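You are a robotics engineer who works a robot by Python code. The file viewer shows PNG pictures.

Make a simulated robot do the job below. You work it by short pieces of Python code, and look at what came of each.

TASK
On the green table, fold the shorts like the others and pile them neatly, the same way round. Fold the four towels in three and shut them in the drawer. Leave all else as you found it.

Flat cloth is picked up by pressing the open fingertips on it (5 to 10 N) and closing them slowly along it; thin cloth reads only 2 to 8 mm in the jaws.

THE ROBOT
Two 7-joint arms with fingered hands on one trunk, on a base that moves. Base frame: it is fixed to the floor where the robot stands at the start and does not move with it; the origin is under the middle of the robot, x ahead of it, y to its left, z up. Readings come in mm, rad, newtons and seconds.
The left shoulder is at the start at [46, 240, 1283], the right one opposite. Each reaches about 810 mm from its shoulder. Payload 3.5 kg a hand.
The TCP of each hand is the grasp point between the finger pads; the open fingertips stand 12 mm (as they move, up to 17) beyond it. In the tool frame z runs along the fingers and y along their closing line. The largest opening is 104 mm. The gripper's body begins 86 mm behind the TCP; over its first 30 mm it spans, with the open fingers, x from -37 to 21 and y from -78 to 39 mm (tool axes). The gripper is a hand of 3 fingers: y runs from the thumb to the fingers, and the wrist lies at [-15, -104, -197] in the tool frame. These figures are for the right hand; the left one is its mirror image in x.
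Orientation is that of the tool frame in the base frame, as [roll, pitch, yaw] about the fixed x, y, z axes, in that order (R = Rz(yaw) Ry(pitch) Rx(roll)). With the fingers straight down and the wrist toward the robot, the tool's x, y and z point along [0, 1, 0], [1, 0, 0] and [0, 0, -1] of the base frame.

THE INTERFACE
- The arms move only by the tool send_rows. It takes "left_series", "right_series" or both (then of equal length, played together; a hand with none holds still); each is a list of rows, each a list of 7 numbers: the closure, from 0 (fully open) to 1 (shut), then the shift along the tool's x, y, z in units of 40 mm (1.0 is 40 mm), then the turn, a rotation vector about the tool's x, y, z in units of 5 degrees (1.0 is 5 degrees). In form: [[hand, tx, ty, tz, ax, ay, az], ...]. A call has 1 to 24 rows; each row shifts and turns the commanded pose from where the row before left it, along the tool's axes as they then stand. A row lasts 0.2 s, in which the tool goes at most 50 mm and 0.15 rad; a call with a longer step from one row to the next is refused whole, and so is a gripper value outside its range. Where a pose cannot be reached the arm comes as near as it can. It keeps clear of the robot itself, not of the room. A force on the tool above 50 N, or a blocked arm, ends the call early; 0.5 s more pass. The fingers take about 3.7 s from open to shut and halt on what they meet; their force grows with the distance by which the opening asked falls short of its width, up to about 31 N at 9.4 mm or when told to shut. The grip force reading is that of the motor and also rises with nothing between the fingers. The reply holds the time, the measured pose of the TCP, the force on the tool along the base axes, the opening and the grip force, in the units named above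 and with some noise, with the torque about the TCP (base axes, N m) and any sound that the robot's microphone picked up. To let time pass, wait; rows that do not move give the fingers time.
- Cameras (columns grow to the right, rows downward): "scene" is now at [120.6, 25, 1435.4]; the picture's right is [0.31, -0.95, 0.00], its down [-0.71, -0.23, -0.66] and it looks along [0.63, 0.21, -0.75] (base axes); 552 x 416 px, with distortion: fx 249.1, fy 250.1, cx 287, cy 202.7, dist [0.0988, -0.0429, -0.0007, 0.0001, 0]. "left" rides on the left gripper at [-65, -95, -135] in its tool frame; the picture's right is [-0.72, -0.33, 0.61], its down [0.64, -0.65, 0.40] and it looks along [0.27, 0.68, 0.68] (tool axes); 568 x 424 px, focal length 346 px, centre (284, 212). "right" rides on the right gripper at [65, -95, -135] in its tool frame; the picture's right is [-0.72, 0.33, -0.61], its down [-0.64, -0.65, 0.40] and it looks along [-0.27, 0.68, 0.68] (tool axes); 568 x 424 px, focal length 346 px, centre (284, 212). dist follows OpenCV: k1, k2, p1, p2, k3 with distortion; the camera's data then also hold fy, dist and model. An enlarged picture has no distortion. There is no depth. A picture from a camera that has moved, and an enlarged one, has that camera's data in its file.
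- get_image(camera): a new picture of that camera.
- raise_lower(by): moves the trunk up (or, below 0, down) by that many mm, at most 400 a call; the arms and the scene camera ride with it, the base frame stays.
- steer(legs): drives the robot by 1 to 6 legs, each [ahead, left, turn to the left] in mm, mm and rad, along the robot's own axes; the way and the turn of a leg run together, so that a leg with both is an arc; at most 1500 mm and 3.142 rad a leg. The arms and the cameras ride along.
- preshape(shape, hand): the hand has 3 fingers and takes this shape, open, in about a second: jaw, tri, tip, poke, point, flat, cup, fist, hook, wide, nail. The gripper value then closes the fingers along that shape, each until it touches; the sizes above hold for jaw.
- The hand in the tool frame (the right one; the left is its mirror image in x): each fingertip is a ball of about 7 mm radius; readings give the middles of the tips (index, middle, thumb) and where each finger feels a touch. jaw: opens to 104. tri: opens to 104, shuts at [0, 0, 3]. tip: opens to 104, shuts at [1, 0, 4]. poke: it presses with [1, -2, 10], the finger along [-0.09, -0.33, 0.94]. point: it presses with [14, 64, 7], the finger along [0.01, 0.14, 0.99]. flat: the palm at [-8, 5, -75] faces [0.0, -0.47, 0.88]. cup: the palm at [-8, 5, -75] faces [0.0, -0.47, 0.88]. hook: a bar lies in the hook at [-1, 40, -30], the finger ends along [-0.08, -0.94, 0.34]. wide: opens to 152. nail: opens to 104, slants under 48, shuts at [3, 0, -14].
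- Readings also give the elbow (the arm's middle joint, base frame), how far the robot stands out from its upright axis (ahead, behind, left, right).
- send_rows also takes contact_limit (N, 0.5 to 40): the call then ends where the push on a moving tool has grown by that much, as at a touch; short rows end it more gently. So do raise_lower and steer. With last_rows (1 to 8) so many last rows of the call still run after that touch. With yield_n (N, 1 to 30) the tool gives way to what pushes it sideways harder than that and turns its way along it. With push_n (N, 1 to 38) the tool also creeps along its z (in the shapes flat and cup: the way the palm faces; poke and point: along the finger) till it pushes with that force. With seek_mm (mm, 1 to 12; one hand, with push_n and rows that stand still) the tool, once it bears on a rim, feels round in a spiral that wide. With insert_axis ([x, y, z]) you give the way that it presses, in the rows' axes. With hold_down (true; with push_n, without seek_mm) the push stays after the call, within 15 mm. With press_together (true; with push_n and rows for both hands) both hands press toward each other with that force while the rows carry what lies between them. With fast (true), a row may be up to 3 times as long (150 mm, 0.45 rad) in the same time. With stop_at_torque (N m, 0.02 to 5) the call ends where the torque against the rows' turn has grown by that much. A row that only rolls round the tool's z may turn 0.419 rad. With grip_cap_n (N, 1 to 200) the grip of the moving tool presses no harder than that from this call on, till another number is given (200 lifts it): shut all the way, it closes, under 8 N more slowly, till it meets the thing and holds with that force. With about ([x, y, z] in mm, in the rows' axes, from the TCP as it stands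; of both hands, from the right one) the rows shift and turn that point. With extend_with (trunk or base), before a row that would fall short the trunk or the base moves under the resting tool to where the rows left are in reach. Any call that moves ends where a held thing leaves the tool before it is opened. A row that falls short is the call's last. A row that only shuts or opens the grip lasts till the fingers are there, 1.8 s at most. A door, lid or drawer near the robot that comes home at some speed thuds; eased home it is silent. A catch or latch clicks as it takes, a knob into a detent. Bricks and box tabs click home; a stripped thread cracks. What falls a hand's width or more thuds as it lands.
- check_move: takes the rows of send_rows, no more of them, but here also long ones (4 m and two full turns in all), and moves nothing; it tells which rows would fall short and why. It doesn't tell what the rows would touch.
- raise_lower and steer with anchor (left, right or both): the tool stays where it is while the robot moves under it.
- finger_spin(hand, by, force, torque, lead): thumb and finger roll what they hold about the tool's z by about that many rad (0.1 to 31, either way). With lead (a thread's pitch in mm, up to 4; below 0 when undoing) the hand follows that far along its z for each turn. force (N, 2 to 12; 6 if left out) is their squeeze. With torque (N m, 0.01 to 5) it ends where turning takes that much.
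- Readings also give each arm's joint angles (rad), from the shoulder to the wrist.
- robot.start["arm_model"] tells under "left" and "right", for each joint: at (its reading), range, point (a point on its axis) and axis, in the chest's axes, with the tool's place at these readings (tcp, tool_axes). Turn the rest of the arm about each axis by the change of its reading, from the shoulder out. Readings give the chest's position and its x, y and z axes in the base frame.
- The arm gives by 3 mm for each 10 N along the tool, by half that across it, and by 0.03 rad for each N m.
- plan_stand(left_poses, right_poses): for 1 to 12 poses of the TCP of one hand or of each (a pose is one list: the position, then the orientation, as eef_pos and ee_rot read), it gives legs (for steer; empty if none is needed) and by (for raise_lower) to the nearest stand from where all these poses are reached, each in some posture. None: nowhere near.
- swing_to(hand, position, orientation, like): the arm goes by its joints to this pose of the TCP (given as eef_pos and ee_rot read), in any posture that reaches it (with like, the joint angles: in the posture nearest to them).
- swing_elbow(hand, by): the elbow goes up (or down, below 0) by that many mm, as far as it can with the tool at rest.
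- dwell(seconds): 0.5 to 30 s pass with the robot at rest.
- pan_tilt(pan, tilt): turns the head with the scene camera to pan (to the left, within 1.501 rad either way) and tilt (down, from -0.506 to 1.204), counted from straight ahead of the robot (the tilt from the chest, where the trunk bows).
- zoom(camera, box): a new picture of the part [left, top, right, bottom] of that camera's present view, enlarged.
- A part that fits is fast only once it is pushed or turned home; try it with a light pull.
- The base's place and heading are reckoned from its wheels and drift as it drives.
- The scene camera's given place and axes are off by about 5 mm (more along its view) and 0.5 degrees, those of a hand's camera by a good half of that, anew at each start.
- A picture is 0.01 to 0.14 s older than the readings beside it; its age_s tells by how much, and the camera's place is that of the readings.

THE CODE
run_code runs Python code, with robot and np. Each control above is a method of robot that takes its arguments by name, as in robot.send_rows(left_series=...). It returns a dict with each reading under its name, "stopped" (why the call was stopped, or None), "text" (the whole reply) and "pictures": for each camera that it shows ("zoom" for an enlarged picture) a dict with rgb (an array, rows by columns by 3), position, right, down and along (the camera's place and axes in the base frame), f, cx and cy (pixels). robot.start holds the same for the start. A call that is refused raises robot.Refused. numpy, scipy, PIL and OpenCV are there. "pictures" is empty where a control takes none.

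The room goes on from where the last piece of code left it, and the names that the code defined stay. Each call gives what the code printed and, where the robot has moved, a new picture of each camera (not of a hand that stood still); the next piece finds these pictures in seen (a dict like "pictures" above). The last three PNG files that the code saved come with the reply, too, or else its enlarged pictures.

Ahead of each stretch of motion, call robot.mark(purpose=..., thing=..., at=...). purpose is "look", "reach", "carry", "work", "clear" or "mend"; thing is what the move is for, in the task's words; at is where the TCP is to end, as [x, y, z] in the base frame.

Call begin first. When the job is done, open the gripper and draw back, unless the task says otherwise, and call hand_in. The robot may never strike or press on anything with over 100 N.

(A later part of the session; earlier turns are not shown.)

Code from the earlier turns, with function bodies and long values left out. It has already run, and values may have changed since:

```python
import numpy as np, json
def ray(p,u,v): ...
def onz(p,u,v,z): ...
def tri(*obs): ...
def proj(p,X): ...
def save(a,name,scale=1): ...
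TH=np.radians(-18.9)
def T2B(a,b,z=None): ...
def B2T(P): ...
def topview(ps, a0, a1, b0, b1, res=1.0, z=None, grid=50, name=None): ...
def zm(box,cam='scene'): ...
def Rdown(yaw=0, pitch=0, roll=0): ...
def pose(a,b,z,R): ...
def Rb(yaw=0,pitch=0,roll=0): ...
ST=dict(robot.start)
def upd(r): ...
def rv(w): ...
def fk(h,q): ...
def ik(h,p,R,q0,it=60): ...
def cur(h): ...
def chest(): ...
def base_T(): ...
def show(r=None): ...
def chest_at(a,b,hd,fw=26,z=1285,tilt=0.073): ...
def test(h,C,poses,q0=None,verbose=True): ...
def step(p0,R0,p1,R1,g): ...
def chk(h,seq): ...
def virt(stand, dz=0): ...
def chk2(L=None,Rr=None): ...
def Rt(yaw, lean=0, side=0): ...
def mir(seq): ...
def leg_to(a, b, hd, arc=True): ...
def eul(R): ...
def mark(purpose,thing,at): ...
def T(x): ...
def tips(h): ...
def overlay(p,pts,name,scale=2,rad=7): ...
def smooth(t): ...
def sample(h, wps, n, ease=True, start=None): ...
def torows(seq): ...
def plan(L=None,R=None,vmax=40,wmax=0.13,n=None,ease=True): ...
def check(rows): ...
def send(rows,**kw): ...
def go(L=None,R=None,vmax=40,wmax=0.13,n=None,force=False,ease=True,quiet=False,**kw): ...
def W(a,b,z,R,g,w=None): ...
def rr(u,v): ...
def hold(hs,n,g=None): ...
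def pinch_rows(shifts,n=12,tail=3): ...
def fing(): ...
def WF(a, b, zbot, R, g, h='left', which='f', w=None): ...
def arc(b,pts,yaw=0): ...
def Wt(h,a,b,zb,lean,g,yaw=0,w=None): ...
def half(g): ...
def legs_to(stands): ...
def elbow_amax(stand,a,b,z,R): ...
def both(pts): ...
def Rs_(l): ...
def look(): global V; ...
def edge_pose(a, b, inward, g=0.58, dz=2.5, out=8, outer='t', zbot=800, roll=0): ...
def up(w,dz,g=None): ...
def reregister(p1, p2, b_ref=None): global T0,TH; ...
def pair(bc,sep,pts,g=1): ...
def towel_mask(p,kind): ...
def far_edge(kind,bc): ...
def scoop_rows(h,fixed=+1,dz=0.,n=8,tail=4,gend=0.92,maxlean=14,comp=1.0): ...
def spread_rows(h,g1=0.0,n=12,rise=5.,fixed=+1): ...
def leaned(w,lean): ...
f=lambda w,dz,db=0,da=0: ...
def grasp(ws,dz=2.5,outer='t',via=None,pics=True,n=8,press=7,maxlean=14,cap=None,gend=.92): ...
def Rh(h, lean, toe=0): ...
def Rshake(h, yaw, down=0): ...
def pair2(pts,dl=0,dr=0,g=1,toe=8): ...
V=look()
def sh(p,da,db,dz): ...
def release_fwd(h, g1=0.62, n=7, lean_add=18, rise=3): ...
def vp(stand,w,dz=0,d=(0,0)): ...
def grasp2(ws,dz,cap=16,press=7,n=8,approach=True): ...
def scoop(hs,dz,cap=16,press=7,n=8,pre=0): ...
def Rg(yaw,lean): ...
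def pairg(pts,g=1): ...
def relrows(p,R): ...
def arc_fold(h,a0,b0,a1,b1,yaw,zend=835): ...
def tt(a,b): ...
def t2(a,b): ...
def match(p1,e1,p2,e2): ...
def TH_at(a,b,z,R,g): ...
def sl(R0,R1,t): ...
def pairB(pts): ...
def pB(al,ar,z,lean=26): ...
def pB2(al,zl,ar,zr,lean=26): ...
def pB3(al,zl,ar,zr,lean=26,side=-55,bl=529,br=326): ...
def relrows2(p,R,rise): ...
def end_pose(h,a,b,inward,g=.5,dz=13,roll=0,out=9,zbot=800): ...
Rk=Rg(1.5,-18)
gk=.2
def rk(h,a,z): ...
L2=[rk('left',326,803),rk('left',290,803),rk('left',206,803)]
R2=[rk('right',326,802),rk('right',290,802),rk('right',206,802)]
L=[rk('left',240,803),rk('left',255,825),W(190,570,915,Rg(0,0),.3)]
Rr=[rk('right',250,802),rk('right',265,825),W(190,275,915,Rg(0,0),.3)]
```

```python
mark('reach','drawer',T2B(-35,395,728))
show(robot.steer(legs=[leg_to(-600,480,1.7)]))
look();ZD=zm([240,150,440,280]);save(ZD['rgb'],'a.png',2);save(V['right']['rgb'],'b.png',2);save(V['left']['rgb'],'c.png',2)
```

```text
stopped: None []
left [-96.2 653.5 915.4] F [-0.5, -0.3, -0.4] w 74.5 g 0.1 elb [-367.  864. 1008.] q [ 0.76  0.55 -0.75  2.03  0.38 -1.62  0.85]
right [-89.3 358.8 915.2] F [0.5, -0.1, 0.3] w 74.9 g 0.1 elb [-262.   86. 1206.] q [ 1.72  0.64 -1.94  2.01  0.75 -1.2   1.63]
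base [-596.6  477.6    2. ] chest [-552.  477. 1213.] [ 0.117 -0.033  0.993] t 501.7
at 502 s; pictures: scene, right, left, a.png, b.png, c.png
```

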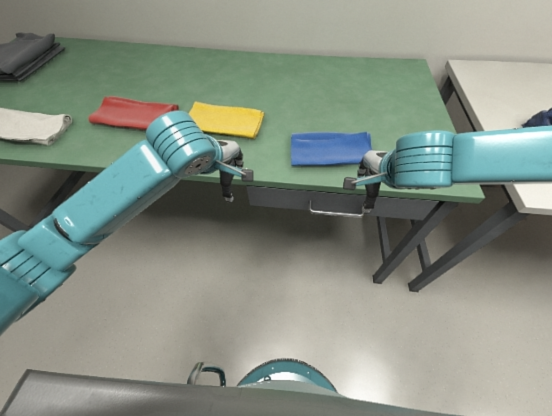

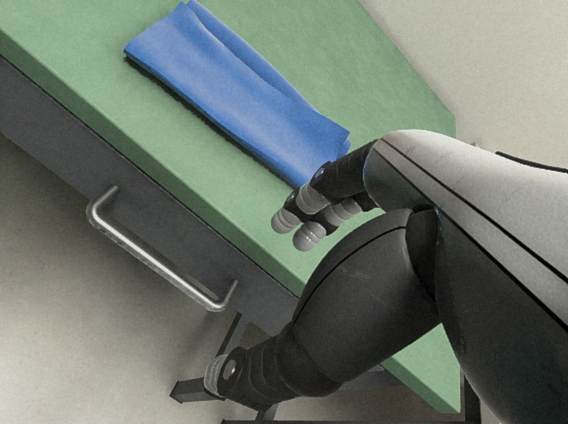

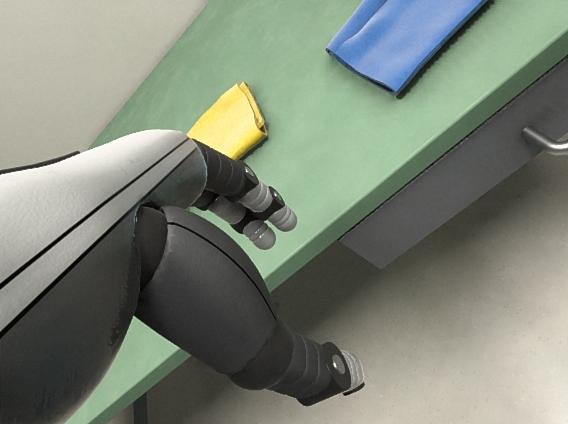

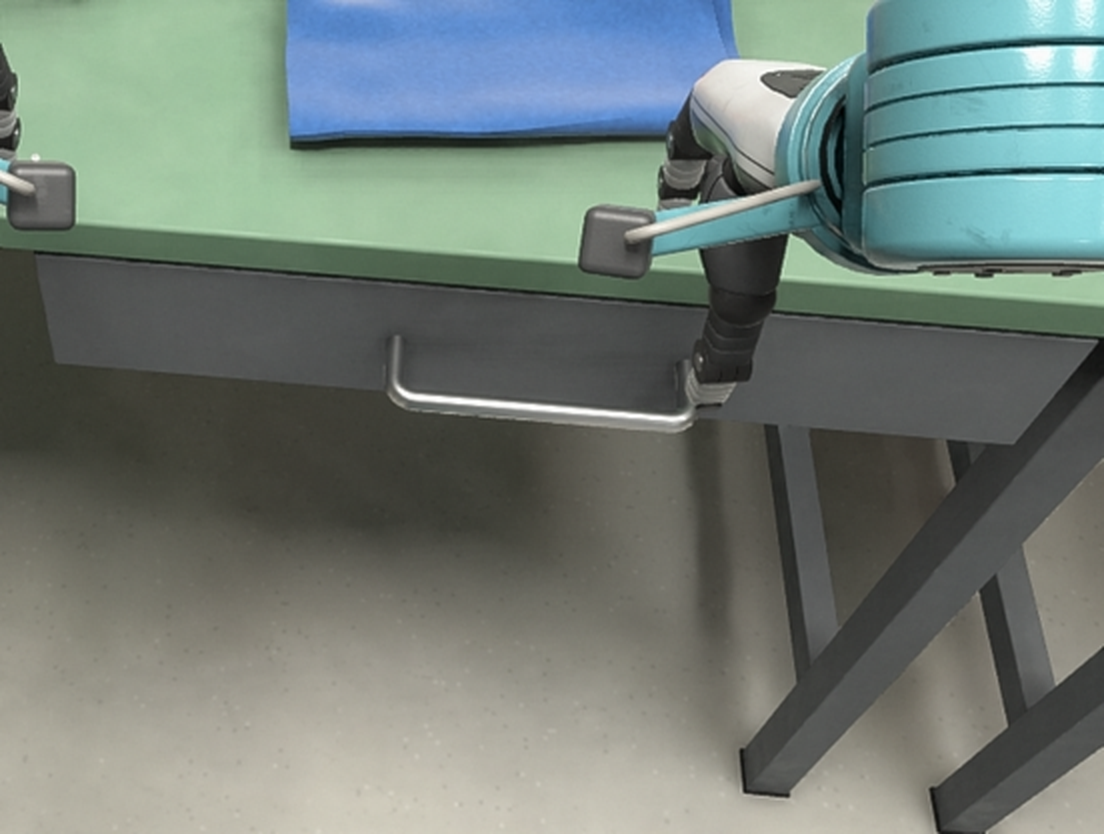

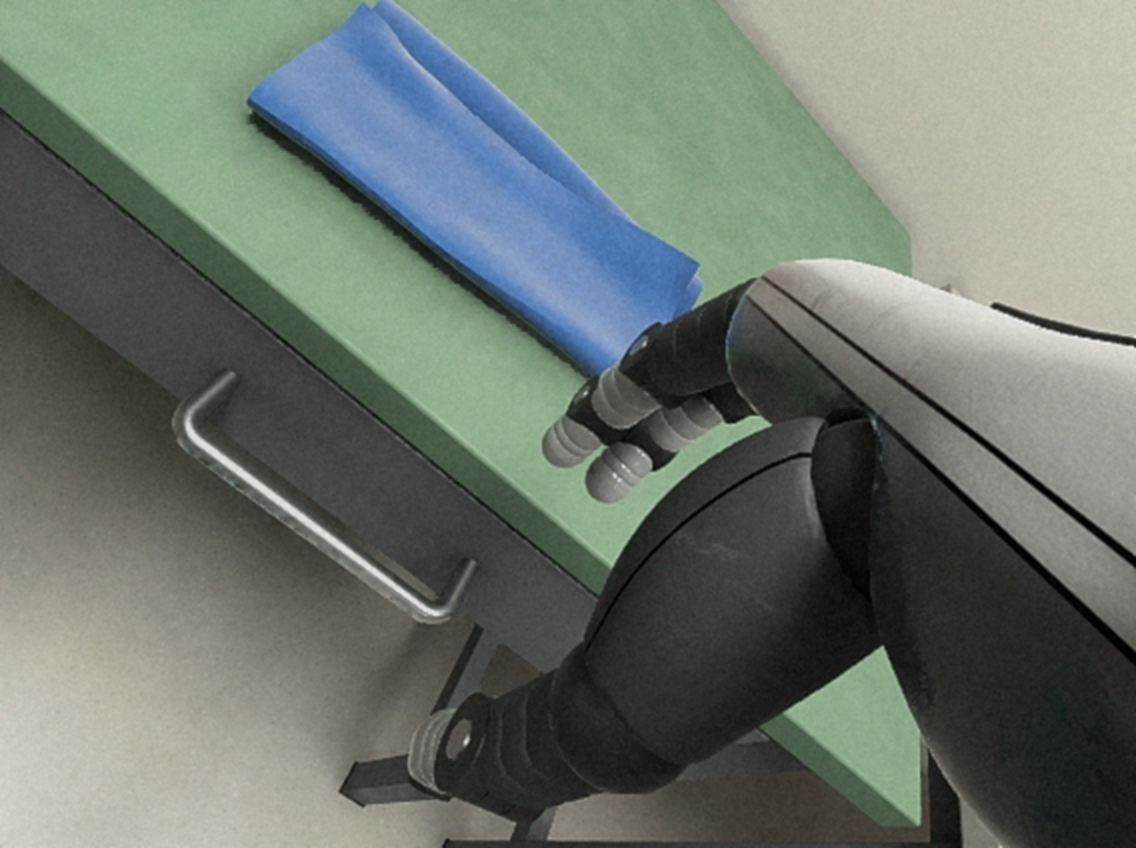

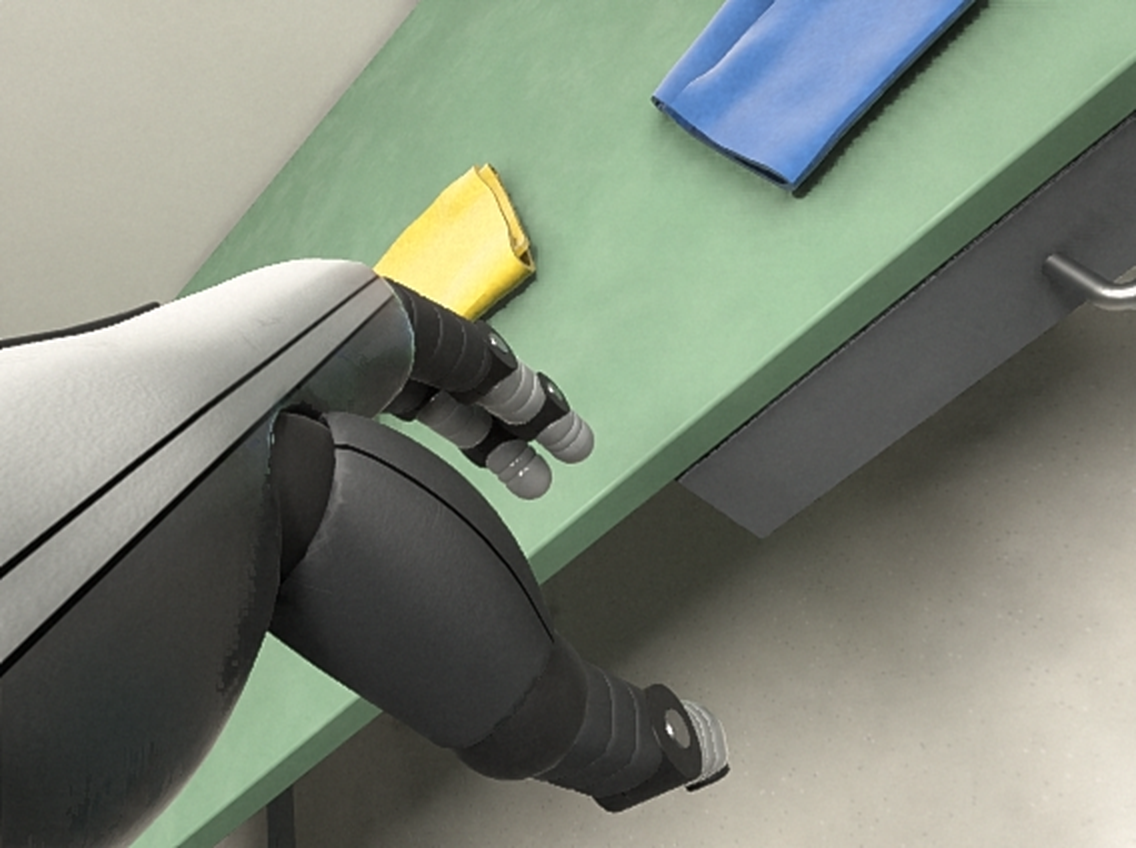

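```python
E1=[B2T(onz(V['left'],u/2,v/2,800)) for u,v in((528,556),(1135,47))]+[B2T(onz(V['right'],u/2,v/2,800)) for u,v in((2,57),(610,567),(920,822))]
print(np.round(E1,1))
E2=[B2T(onz(ZD,u/2,v/2,800)) for u,v in((80,228),(1100,304))];print(np.round(E2,1))
def t3(*obs):
    X,e=tri(*[(p,u/2,v/2) for p,u,v in obs]);return B2T(X).round(1),e
print('left foot',t3((V['left'],1052,263),(V['right'],229,377)),t3((V['left'],1052,263),(V['right'],229,377),(ZD,396,339)))
print('right foot',t3((V['right'],470,564),(ZD,684,364)))
print('left bend',t3((V['left'],1115,297),(V['right'],187,428)),t3((V['right'],187,428),(ZD,400,397)))
print('right bend',t3((V['right'],434,612),(ZD,683,421)))
print('front corners',t3((V['left'],680,481),(ZD,37,253)),t3((V['left'],763,538),(ZD,56,362)))
```

```text
[[  6.6 741.9 800. ]
 [ 16.2 417.4 800. ]
 [  5.8 596.  800. ]
 [ 13.4 272.6 800. ]
 [ 22.6   7.5 800. ]]
[[  4.4 644.2 800. ]
 [ 21.9 131.9 800. ]]
left foot (array([  6.8, 469. , 725.7]), [1.1, 1.1]) (array([  5.1, 471.5, 729.7]), [1.2, 3.5, 4.2])
right foot (array([-17.4, 328.2, 768.6]), [1.7, 1.7])
left bend (array([-24. , 464.9, 721. ]), [2.2, 2.2]) (array([-17.7, 468.2, 706.8]), [2.3, 2.3])
right bend (array([-33.6, 322.7, 740.6]), [1.6, 1.6])
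front corners (array([-33.1, 651. , 825.2]), [4.0, 4.0]) (array([ -4.9, 663. , 691.6]), [5.1, 5.1])
at 502 s; pictures: none, as the robot has not moved
```

```python
def on_front(p,u,v,P1,P2,off=0):
    o,d=ray(p,u,v);e=(P2-P1)/np.linalg.norm(P2-P1);n=np.array([e[1],-e[0],0]);
    if n@(T2B(1,0,0)-T2B(0,0,0))<0:n=-n
    return o+d*((P1+off*n-o)@n)/(d@n)
for nm,p,e,pts in(('left',V['left'],((528,556),(1135,47)),dict(gap=(680,481),botL=(763,538),foot=(1052,263),bend=(1115,297))),
   ('right',V['right'],((2,57),(610,567)),dict(gap=(300,353),bot=(100,338),foot=(229,377),footR=(470,564),bend=(187,428),bendR=(434,612),mid=(310,525))),
   ('scene',ZD,((80,228),(1100,304)),dict(gap=(37,253),gapR=(1098,340),botL=(56,362),botR=(1015,444),foot=(396,339),footR=(684,364),bend=(400,397),bendR=(683,421),mid=(540,413)))):
    P1,P2=[onz(p,u/2,v/2,800) for u,v in e]
    for off in(0,4):
        out={k:B2T(on_front(p,u/2,v/2,P1,P2,off)).round() for k,(u,v) in pts.items() if not k.startswith(('bend','mid'))}
        zf=out['foot'][2]
        out.update({k:B2T(onz(p,u/2,v/2,zf)).round() for k,(u,v) in pts.items() if k.startswith(('bend','mid'))})
        print(nm,off,out)
```

```text
left 0 {'gap': array([  9., 663., 768.]), 'botL': array([  9., 663., 669.]), 'foot': array([ 15., 465., 715.]), 'bend': array([-18., 462., 715.])}
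left 4 {'gap': array([ 13., 665., 762.]), 'botL': array([ 13., 664., 661.]), 'foot': array([ 19., 462., 708.]), 'bend': array([-15., 460., 708.])}
right 0 {'gap': array([  9., 450., 774.]), 'bot': array([  7., 533., 672.]), 'foot': array([  9., 470., 720.]), 'footR': array([ 13., 311., 721.]), 'bend': array([-26., 465., 720.]), 'bendR': array([-23., 314., 720.]), 'mid': array([-27., 393., 720.])}
right 4 {'gap': array([ 13., 450., 769.]), 'bot': array([ 11., 536., 664.]), 'foot': array([ 13., 471., 713.]), 'footR': array([ 17., 308., 714.]), 'bend': array([-23., 466., 713.]), 'bendR': array([-19., 312., 713.]), 'mid': array([-23., 392., 713.])}
scene 0 {'gap': array([  4., 670., 777.]), 'gapR': array([ 22., 119., 771.]), 'botL': array([  3., 672., 676.]), 'botR': array([ 22., 118., 671.]), 'foot': array([ 10., 475., 725.]), 'footR': array([ 16., 317., 723.]), 'bend': array([-28., 470., 725.]), 'bendR': array([-24., 320., 725.]), 'mid': array([-29., 396., 725.])}
scene 4 {'gap': array([  7., 671., 772.]), 'gapR': array([ 26., 116., 766.]), 'botL': array([  7., 673., 670.]), 'botR': array([ 26., 115., 665.]), 'foot': array([ 14., 475., 720.]), 'footR': array([ 20., 316., 717.]), 'bend': array([-25., 470., 720.]), 'bendR': array([-20., 319., 720.]), 'mid': array([-25., 395., 720.])}
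at 502 s; pictures: none, as the robot has not moved
```

```python
Pbar=T2B(-26,392,720)
reregister((19.7,165),(5.7,635));print(np.degrees(TH),B2T(Pbar),base_T())
Rd=Rt(0,45);zv=Rd[:,2]
gp=(Pbar+5*zv,Rd,.7)
Rr=[W(-105,385,820,Rt(0,28),.6),(gp[0]-42*zv,Rd,.7)]
print(chk2(None,[Rr[0][:2],Rr[1][:2],gp[:2],(sh(gp[0],-100,0,0),Rd),(sh(gp[0],-215,0,0),Rd)]))
mark('reach','drawer',gp[0])
go(None,Rr,vmax=36)
look();ZD=zm([280,170,400,260]);save(ZD['rgb'],'a.png',2);save(V['right']['rgb'],'b.png',2)
```

```text
-16.124424684919894 [-23.92103479 393.15580164 720.        ] (np.float64(-591.6957068007298), np.float64(495.73360059020723), np.float64(0.25349375979609085))
every row is in reach
stopped: None []
left [-86.5 656.3 915.2] F [-0.3, -0.3, -0.1] w 74.5 g 0.1 elb [-352.  875. 1008.] q [ 0.76  0.55 -0.75  2.02  0.38 -1.62  0.85]
right [-50.4 393.3 746.3] F [0.4, 1.5, -1.5] w 28.9 g 0.1 elb [-302.  192. 1017.] q [ 1.03  0.28 -2.13  1.32 -0.59 -1.42  2.33]
base [-5.922e+02  4.959e+02  3.000e-01] chest [-547.  494. 1213.] [ 0.117 -0.034  0.993] t 503.9
at 504 s; pictures: scene, right, a.png, b.png
```

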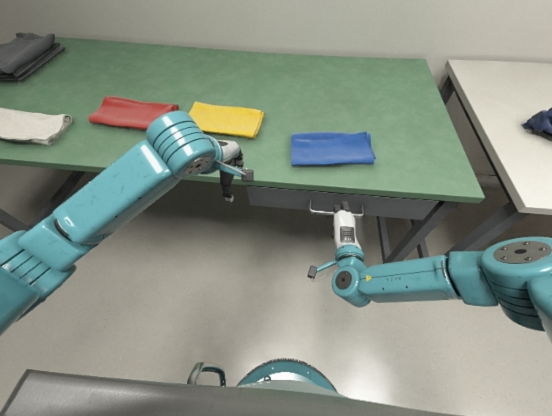

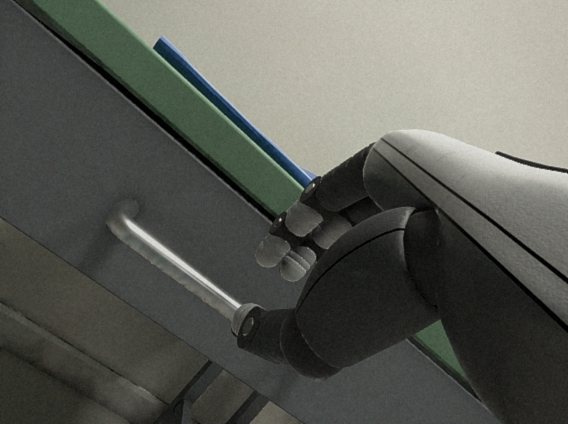

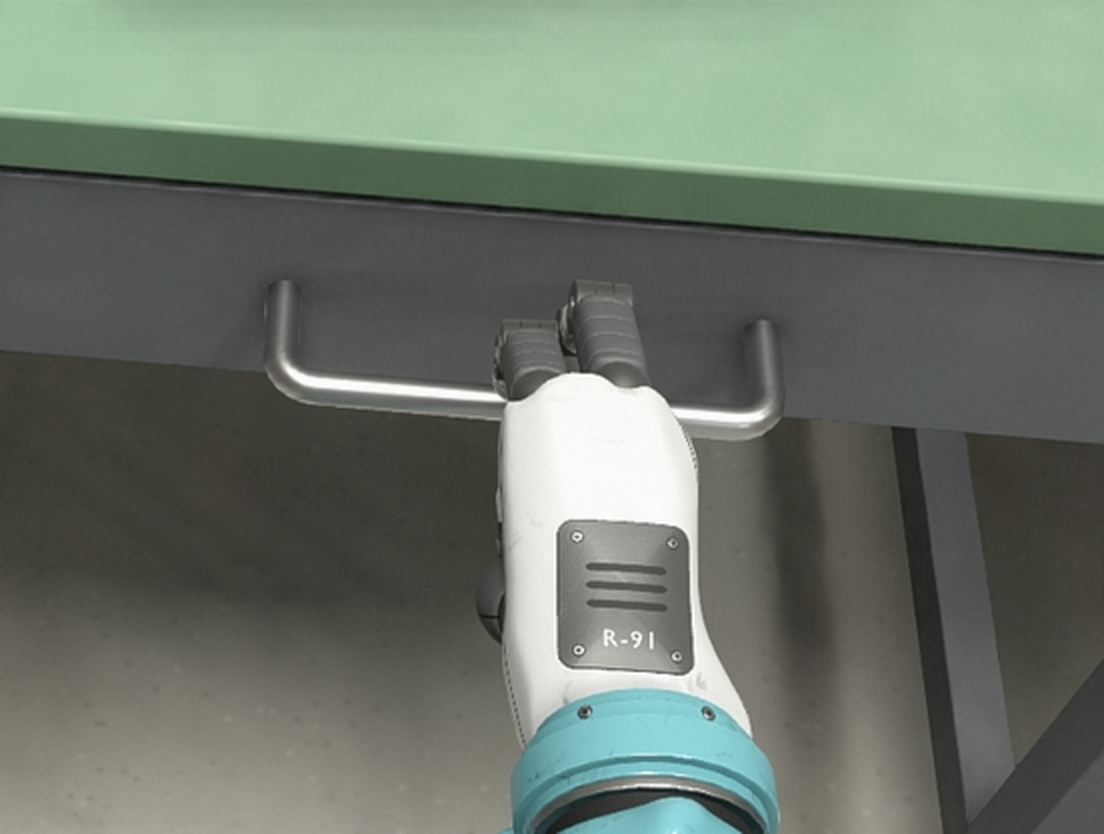

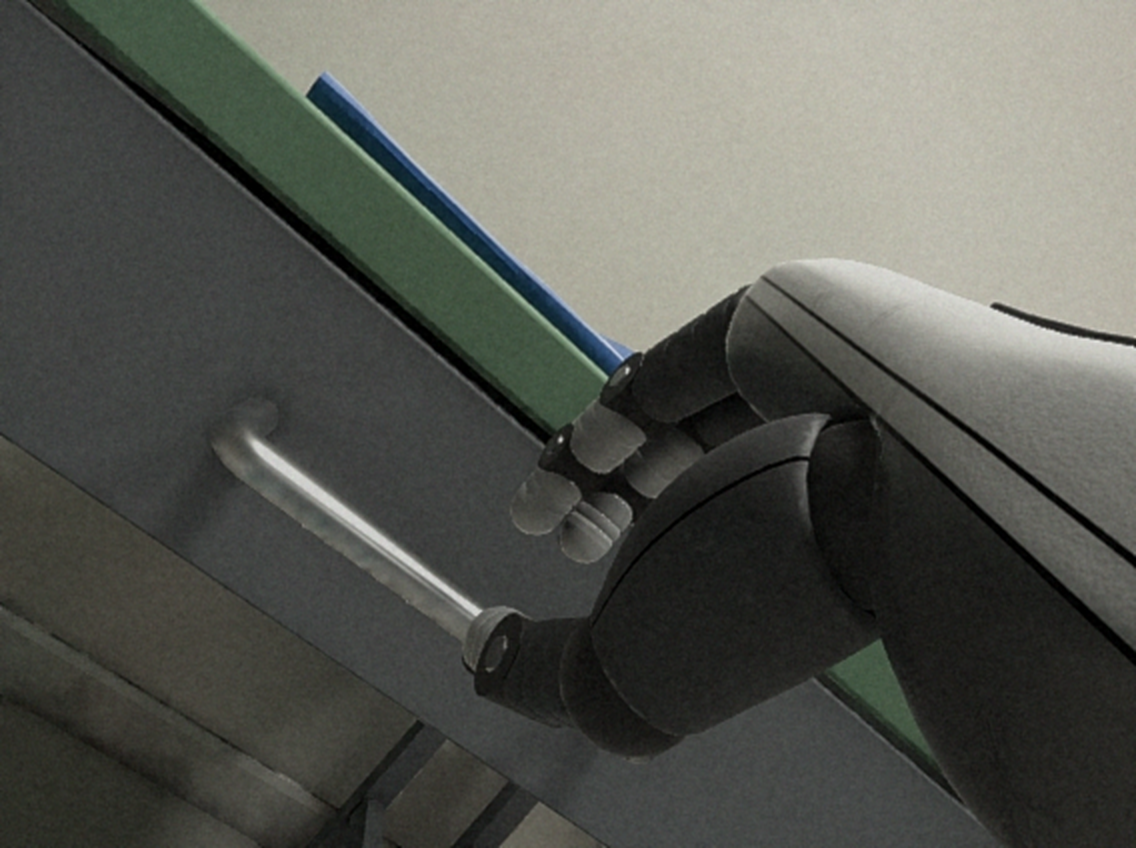

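```python
for u,v in((300,497),(440,603)):
    o,d=ray(V['right'],u/2,v/2);O=B2T(o);D=B2T(o+d)-O
    print([ (O+D*(a-O[0])/D[0]).round(1) for a in(-28,-24,-20)])
o,d=ray(V['right'],255/2,418/2);O=B2T(o);D=B2T(o+d)-O;print('foot',[(O+D*(a-O[0])/D[0]).round(1) for a in(12,15,18)])
for nm,(u,v) in dict(top=(250,195),bot=(200,570),under=(250,170),edge=(420,195)).items():
    o,d=ray(V['right'],u/2,v/2);O=B2T(o);D=B2T(o+d)-O;print(nm,(O+D*(14-O[0])/D[0]).round(1))
```

```text
[array([-28. , 447.1, 714.2]), array([-24. , 446.9, 712.9]), array([-20. , 446.6, 711.6])]
[array([-28. , 399.2, 713.8]), array([-24. , 397.9, 712.5]), array([-20. , 396.7, 711.2])]
foot [array([ 12. , 470.7, 712.6]), array([ 15. , 470.9, 711.8]), array([ 18. , 471.1, 711. ])]
top [ 14.  513.3 763.3]
bot [ 14.  452.8 663.2]
under [ 14.  517.7 768.9]
edge [ 14.  478.2 797.6]
at 504 s; pictures: none, as the robot has not moved
```

```python
Pbar=T2B(-21,393,712);gp=(Pbar+5*zv,Rd,.7)
mark('reach','drawer',gp[0])
go(None,[(gp[0]-25*zv,Rd,.7),gp],vmax=16,contact_limit=6)
print([l for l in ST['text'].split('\n') if 'touch' in l])
save(zm([170,190,400,380],'right')['rgb'],'a.png',1.5)
```

```text
stopped: None []
left [-86.6 656.5 915.1] F [-0.5, -0.4, 0.5] w 74.5 g 0.1 elb [-352.  875. 1008.] q [ 0.76  0.55 -0.75  2.02  0.38 -1.62  0.85]
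right [-17.5 392.8 707.4] F [0.8, 2.1, -1.0] w 31.5 g 0.0 elb [-317.  227.  994.] q [ 0.93  0.17 -2.06  0.95 -0.66 -1.22  2.44]
base [-5.922e+02  4.959e+02  3.000e-01] chest [-547.  494. 1213.] [ 0.117 -0.034  0.993] t 506.4
[]
at 506 s; pictures: scene, right, a.png
```

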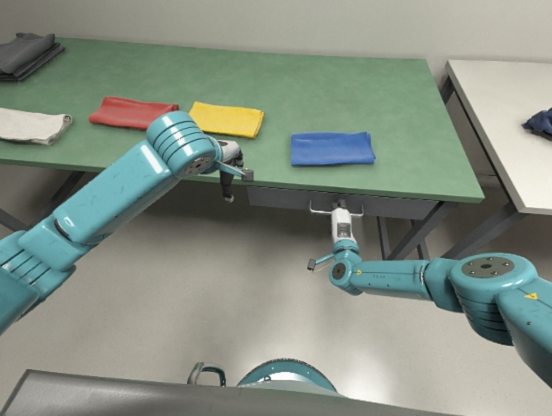

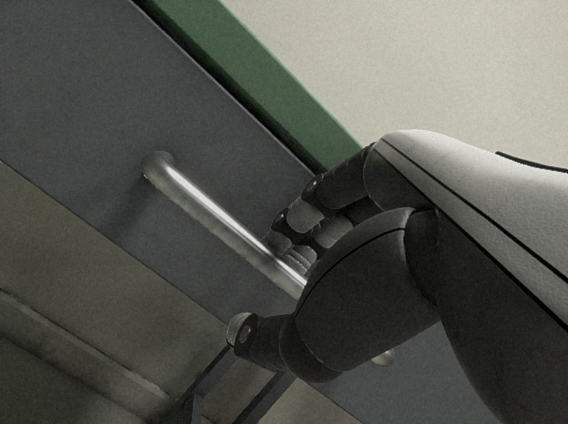

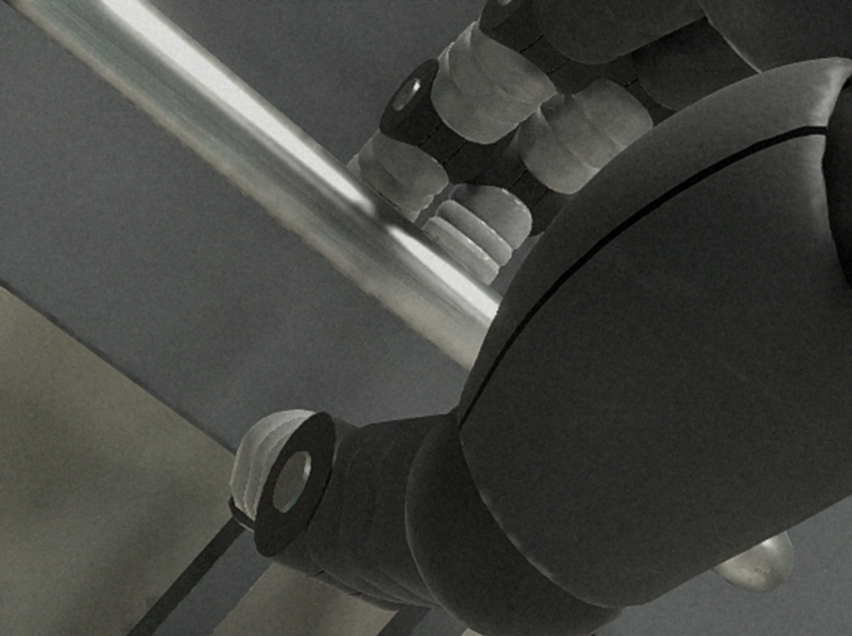

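```python
mark('work','drawer',sh(cur('right')[0],-215,0,0))
show(send({'right':[[.85,0,0,0,0,0,0],[1,0,0,0,0,0,0]]+[[1,0,0,0,0,0,0]]*3},grip_cap_n=22));fing()
p,R=cur('right')
go(None,[(sh(p,-215,0,0),R,1)],vmax=22,yield_n=10);fing()
look();save(V['scene']['rgb'],'a.png',2)
```

```text
stopped: None ['right_touch: [[9.4, 8.1, -6.9], [-11.1, 5.5, -4.6], [2.2, -0.8, -6.3]]']
left [-86.1 656.4 915. ] F [-0.2, -0.7, 0.7] w 74.5 g 0.2 elb [-352.  875. 1008.] q [ 0.76  0.55 -0.75  2.02  0.38 -1.62  0.85]
right [-15.9 391.4 706.4] F [4.9, -0.3, -1.1] w 5.3 g 21.7 elb [-318.  228.  993.] q [ 0.93  0.17 -2.06  0.94 -0.65 -1.21  2.44]
base [-5.922e+02  4.959e+02  3.000e-01] chest [-546.  494. 1213.] [ 0.117 -0.034  0.992] t 508.7
left_fingertips: [[-5.8, 43.0, 3.6], [10.2, 43.3, 3.9], [0.5, -45.5, 2.9]]
right_fingertips: [[8.2, 6.4, 3.3], [-11.5, 5.0, 2.3], [2.3, -2.8, 0.0]]
right_touch: [[9.4, 8.1, -6.9], [-11.1, 5.5, -4.6], [2.2, -0.8, -6.3]]
stopped: None ['right_touch: [[7.8, 9.4, -10.7], -, [1.0, -0.7, -4.9]]']
left [-86.2 656.7 914.9] F [-0.1, -0.6, 0.3] w 74.5 g 0.0 elb [-352.  875. 1008.] q [ 0.76  0.55 -0.75  2.02  0.38 -1.62  0.85]
right [-230.3  393.4  706.2] F [5.9, 4.5, -1.8] w 0.4 g 22.1 elb [-389.  172.  954.] q [ 0.66  0.36 -2.1   1.51 -0.91 -1.74  2.22]
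base [-5.922e+02  4.959e+02  3.000e-01] chest [-546.  494. 1213.] [ 0.117 -0.033  0.992] t 512.0
left_fingertips: [[-5.8, 43.0, 3.6], [10.2, 43.3, 3.9], [0.5, -45.5, 2.9]]
right_fingertips: [[7.3, 5.6, 3.9], [-9.7, 2.3, 2.0], [0.9, -2.0, 1.1]]
right_touch: [[7.8, 9.4, -10.7], -, [1.0, -0.7, -4.9]]
at 512 s; pictures: scene, right, a.png
```

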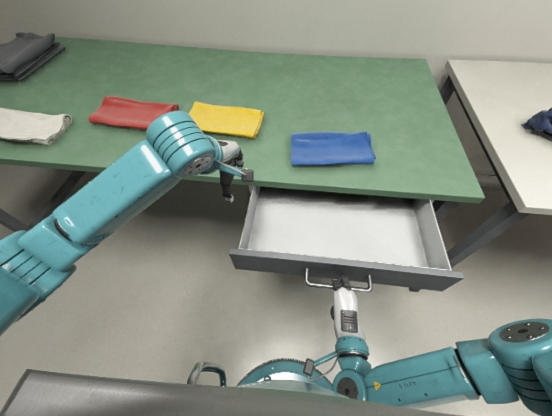

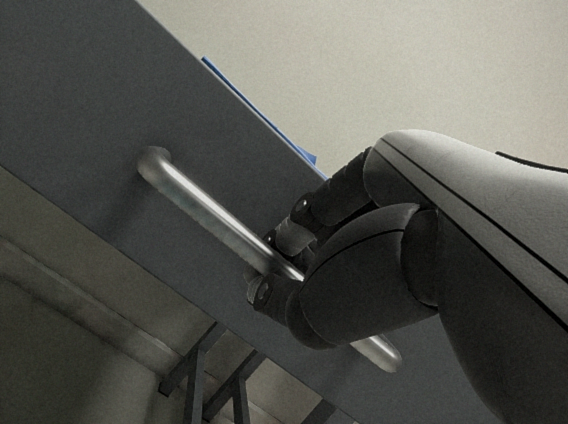

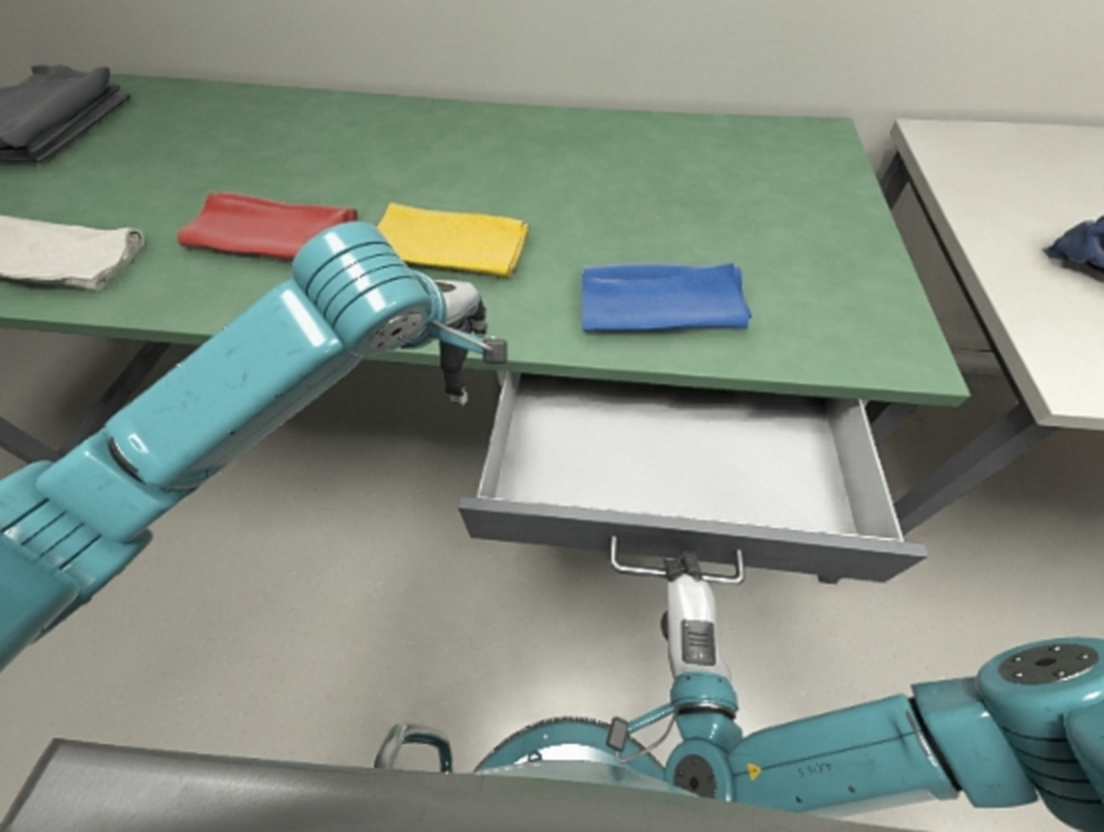

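```python
ZD=zm([215,160,475,305]);save(ZD['rgb'],'a.png',2);save(V['left']['rgb'],'b.png',2)
```

```text
at 512 s; pictures: a.png, b.png
```

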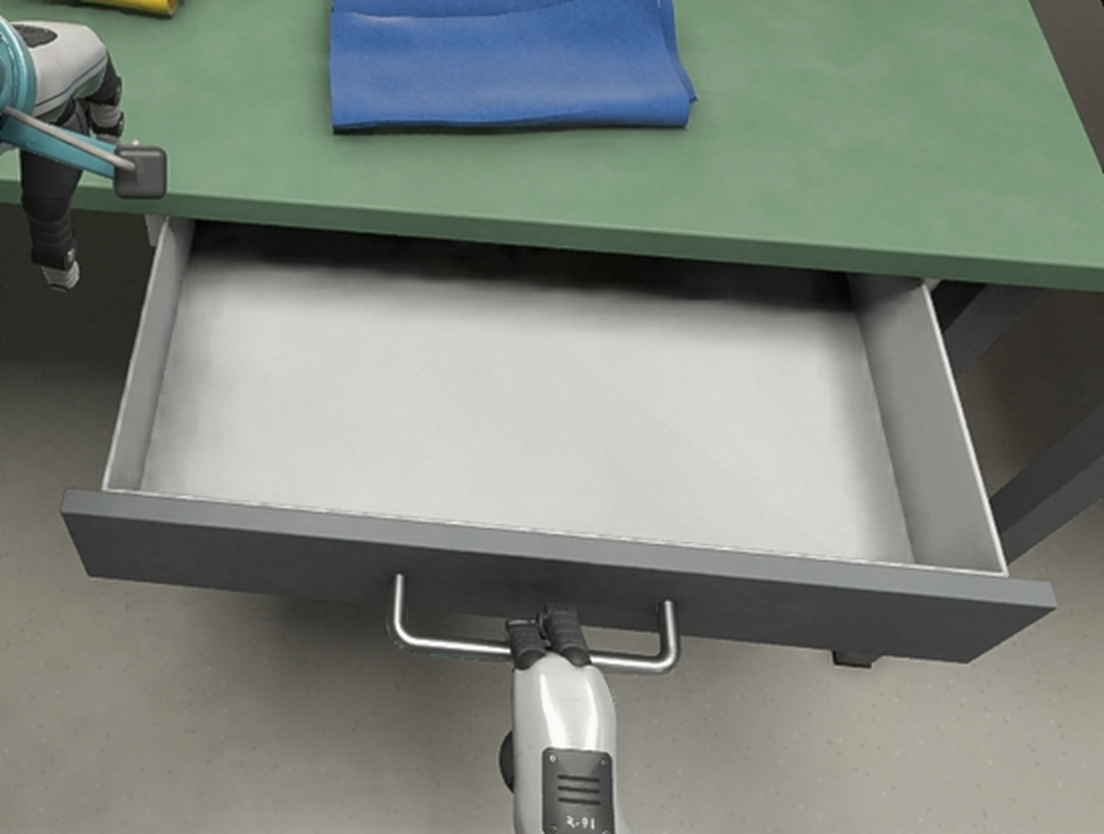

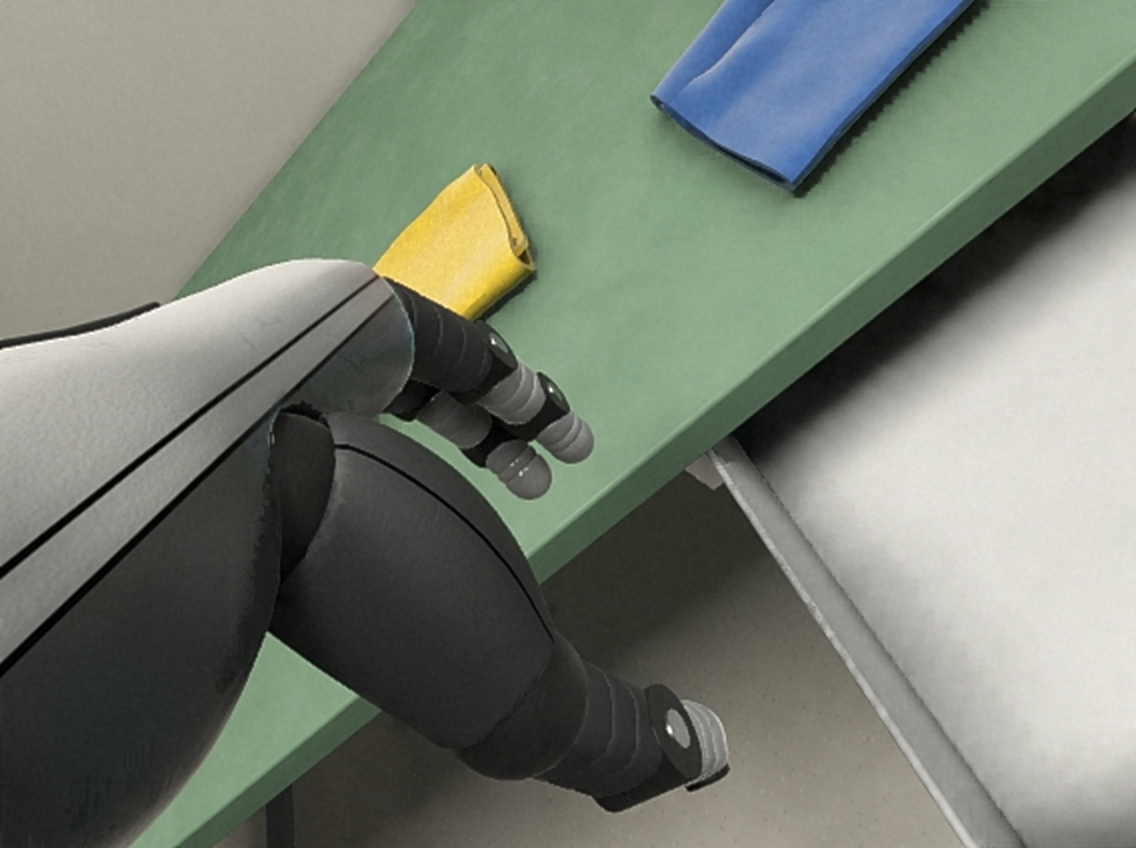

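```python
P=lambda u,v,z,p=ZD:B2T(onz(p,u/2,v/2,z)).round(1)
for z in(770,765,760,755):
    print(z,'front top',P(62,511,z),P(1056,605,z),'back rim',P(67,491,z),'| wall tops L',P(105,487,z),P(167,218,z),'R',P(1004,571,z),P(924,285,z))
for z in(685,678,671,664):
    print(z,'floor L',P(141,490,z),P(197,224,z),'R',P(913,562,z),P(848,275,z))
print('table edge',P(250,200,800),P(1100,268,800))
for z in(765,755): print('Lcam wall top',z,P(972,846,z,V['left']),P(716,460,z,V['left']))
for z in(685,678,671): print('Lcam floor',z,P(1025,846,z,V['left']),P(737,440,z,V['left']))
```

```text
770 front top [-202.1  672.   770. ] [-201.5  118.4  770. ] back rim [-189.5  672.   770. ] | wall tops L [-184.7  650.5  770. ] [ 19.3 650.6 770. ] R [-184.4  141.5  770. ] [ 13.3 141.8 770. ]
765 front top [-200.   673.4  765. ] [-199.3  115.1  765. ] back rim [-187.3  673.5  765. ] | wall tops L [-182.5  651.8  765. ] [ 23.3 651.9 765. ] R [-182.1  138.5  765. ] [ 17.3 138.7 765. ]
760 front top [-197.8  674.9  760. ] [-197.2  111.8  760. ] back rim [-185.   674.9  760. ] | wall tops L [-180.2  653.   760. ] [ 27.3 653.2 760. ] R [-179.9  135.4  760. ] [ 21.2 135.6 760. ]
755 front top [-195.7  676.3  755. ] [-195.1  108.6  755. ] back rim [-182.8  676.4  755. ] | wall tops L [-178.   654.3  755. ] [ 31.3 654.5 755. ] R [-177.6  132.3  755. ] [ 25.2 132.5 755. ]
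685 floor L [-146.   647.7  685. ] [ 83.7 647.6 685. ] R [-145.6  145.6  685. ] [ 84.4 145.  685. ]
678 floor L [-142.9  649.2  678. ] [ 89.3 649.1 678. ] R [-142.4  141.9  678. ] [ 89.9 141.3 678. ]
671 floor L [-139.7  650.8  671. ] [ 94.9 650.6 671. ] R [-139.3  138.2  671. ] [ 95.5 137.6 671. ]
664 floor L [-136.5  652.3  664. ] [100.4 652.1 664. ] R [-136.1  134.4  664. ] [101.1 133.9 664. ]
table edge [ 16.1 590.8 800. ] [ 14.6  46.  800. ]
Lcam wall top 765 [-160.7  645.   765. ] [ 16.9 642.4 765. ]
Lcam wall top 755 [-159.9  646.9  755. ] [ 23.8 644.2 755. ]
Lcam floor 685 [-162.8  642.4  685. ] [ 74.2 638.5 685. ]
Lcam floor 678 [-162.4  643.4  678. ] [ 79.1 639.4 678. ]
Lcam floor 671 [-162.1  644.4  671. ] [ 84.  640.3 671. ]
at 512 s; pictures: none, as the robot has not moved
```

```python
p,R=cur('right')
mark('clear','drawer',T2B(-110,330,930))
Rr=[(p-30*R[:,2],R,.62),W(-235,385,800,Rt(10,32),.55),W(-150,370,900,Rt(45,12),.45),W(-70,385,925,Rg(80,0),.4)]
L=[W(-80,625,920,Rg(-40,0),.35),W(-75,610,925,Rg(-80,0),.4)]
show(send({'right':[[.8,0,0,0,0,0,0],[.64,0,0,0,0,0,0]]}))
print(check(plan(L,Rr,36)))
go(L,Rr,vmax=36)
look();save(V['scene']['rgb'],'a.png',2)
```

```text
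stopped: None ['right_touch: [-, [-11.0, 44.8, -0.4], -]']
left [-86.7 656.4 915.2] F [-0.2, -0.3, 0.3] w 74.5 g 0.0 elb [-352.  875. 1008.] q [ 0.76  0.55 -0.75  2.02  0.38 -1.62  0.85]
right [-230.9  393.3  706.2] F [-0.9, 1.5, -2.0] w 37.6 g 0.0 elb [-389.  172.  954.] q [ 0.66  0.36 -2.1   1.5  -0.91 -1.74  2.22]
base [-5.922e+02  4.959e+02  3.000e-01] chest [-547.  494. 1213.] [ 0.117 -0.034  0.993] t 514.6
every row is in reach
stopped: None []
left [-74.6 609.8 925. ] F [0.1, -0.6, 0.2] w 63.5 g 0.0 elb [-303.  868. 1057.] q [ 1.02  0.52 -0.81  1.53  1.37 -1.36 -0.7 ]
right [-71.7 383.7 926.2] F [-0.2, -0.3, -0.1] w 61.2 g 0.2 elb [-267.   99. 1221.] q [ 1.78  0.63 -2.    1.52  2.17 -0.69 -0.85]
base [-5.922e+02  4.959e+02  3.000e-01] chest [-547.  494. 1214.] [ 0.117 -0.034  0.993] t 518.7
at 519 s; pictures: scene, right, left, a.png
```

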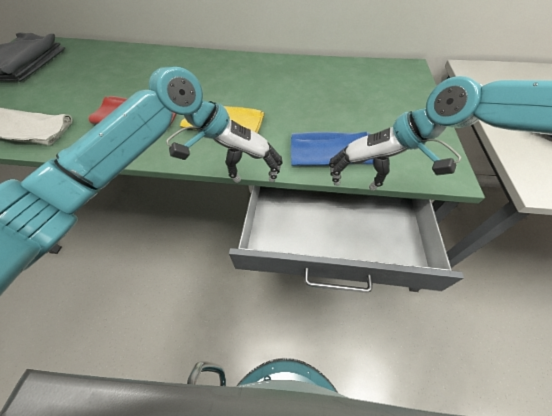

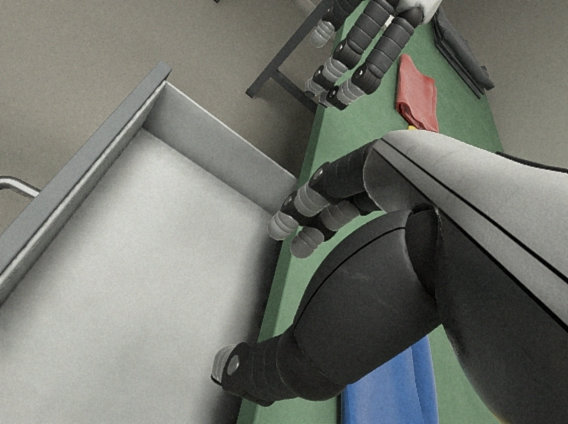

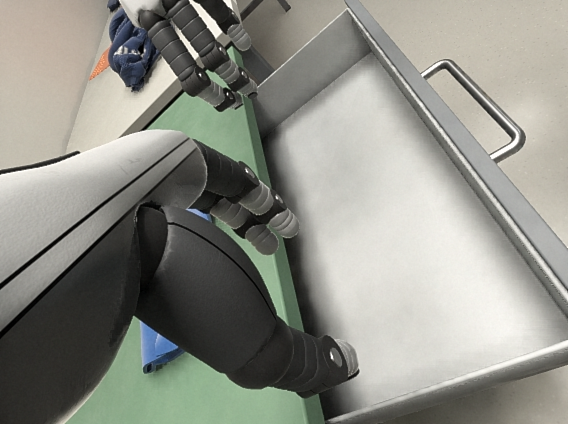

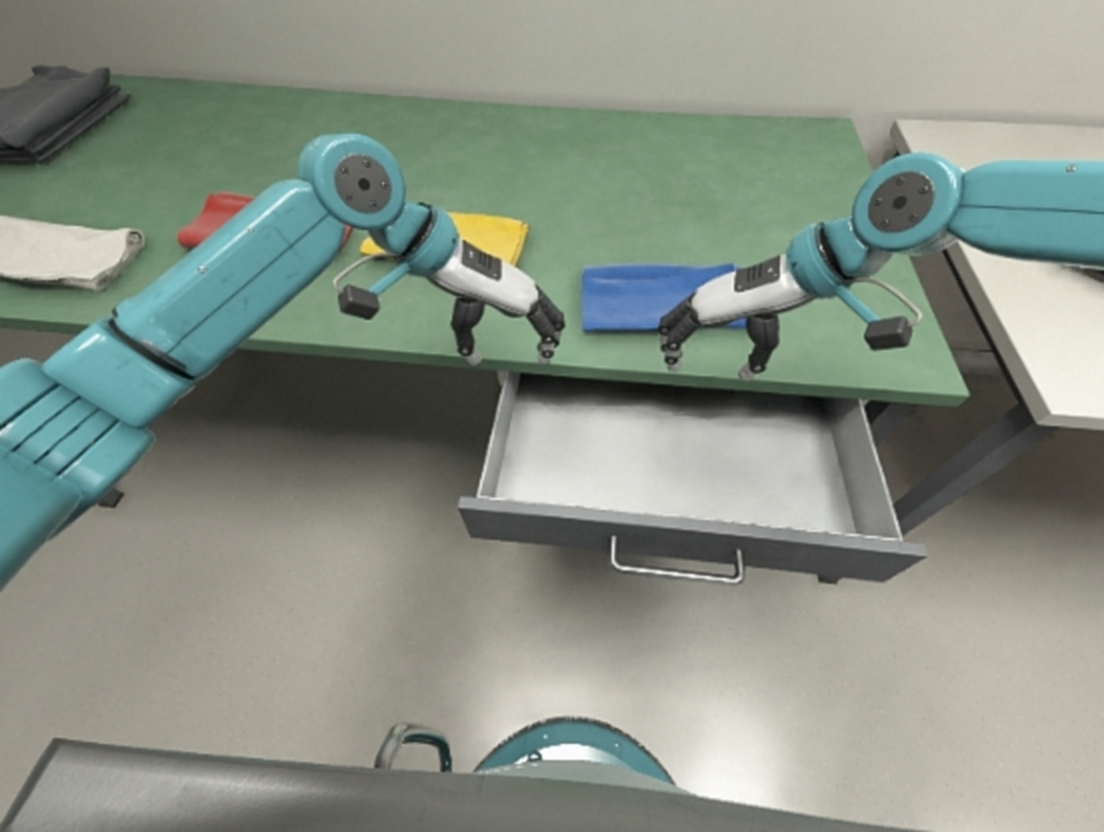

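```python
for nm,p,top,bot in(('R',V['right'],(167.5,82.5),(142,127)),('L',V['left'],(349,9),(372,52))):
    for zt in(765,760):
        T_=onz(p,*top,zt);o,d=ray(p,*bot);s=((T_-o)[:2]@d[:2])/(d[:2]@d[:2]);print(nm,B2T(T_).round(1),B2T(o+d*s).round(1))
print('L cam handle',B2T(onz(V['left'],493,109,712)).round(1))
topview([V['scene']],-300,400,50,1050,res=1,z=812,name='a.png')
st=(-450,412,0)
wl=end_pose('left',148,552,-85);wr=end_pose('right',172,302,93)
pl_=end_pose('left',-83,521,-90,zbot=675);pr_=end_pose('right',-83,271,90,zbot=675)
print(chk2([vp(st,wl,60),vp(st,wl),vp(st,wl,-5,(0,-25)),vp(st,wl,100,(-230,-50)),vp(st,pl_,60,(0,-30)),vp(st,pl_)],[vp(st,wr,60),vp(st,wr),vp(st,wr,-5,(0,25)),vp(st,wr,100,(-250,20)),vp(st,pr_,60,(0,30)),vp(st,pr_)]))
```

```text
R [-179.4  640.3  765. ] [-178.5  640.4  674.9]
R [-179.9  646.1  760. ] [-178.9  646.1  668.4]
L [-189.4  142.4  765. ] [-185.4  142.1  676.8]
L [-189.9  133.   760. ] [-185.9  132.8  670.3]
L cam handle [-242.8  416.5  712. ]
right hand would fall short: row 1, 2, 3 (row 1: the arm is stretched; short by 14.0 mm and 0.035 rad; another posture of the arm reaches the last pose; with extend_with the robot looks for a place from which the rows are in reach)
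at 519 s; pictures: scene, a.png
```

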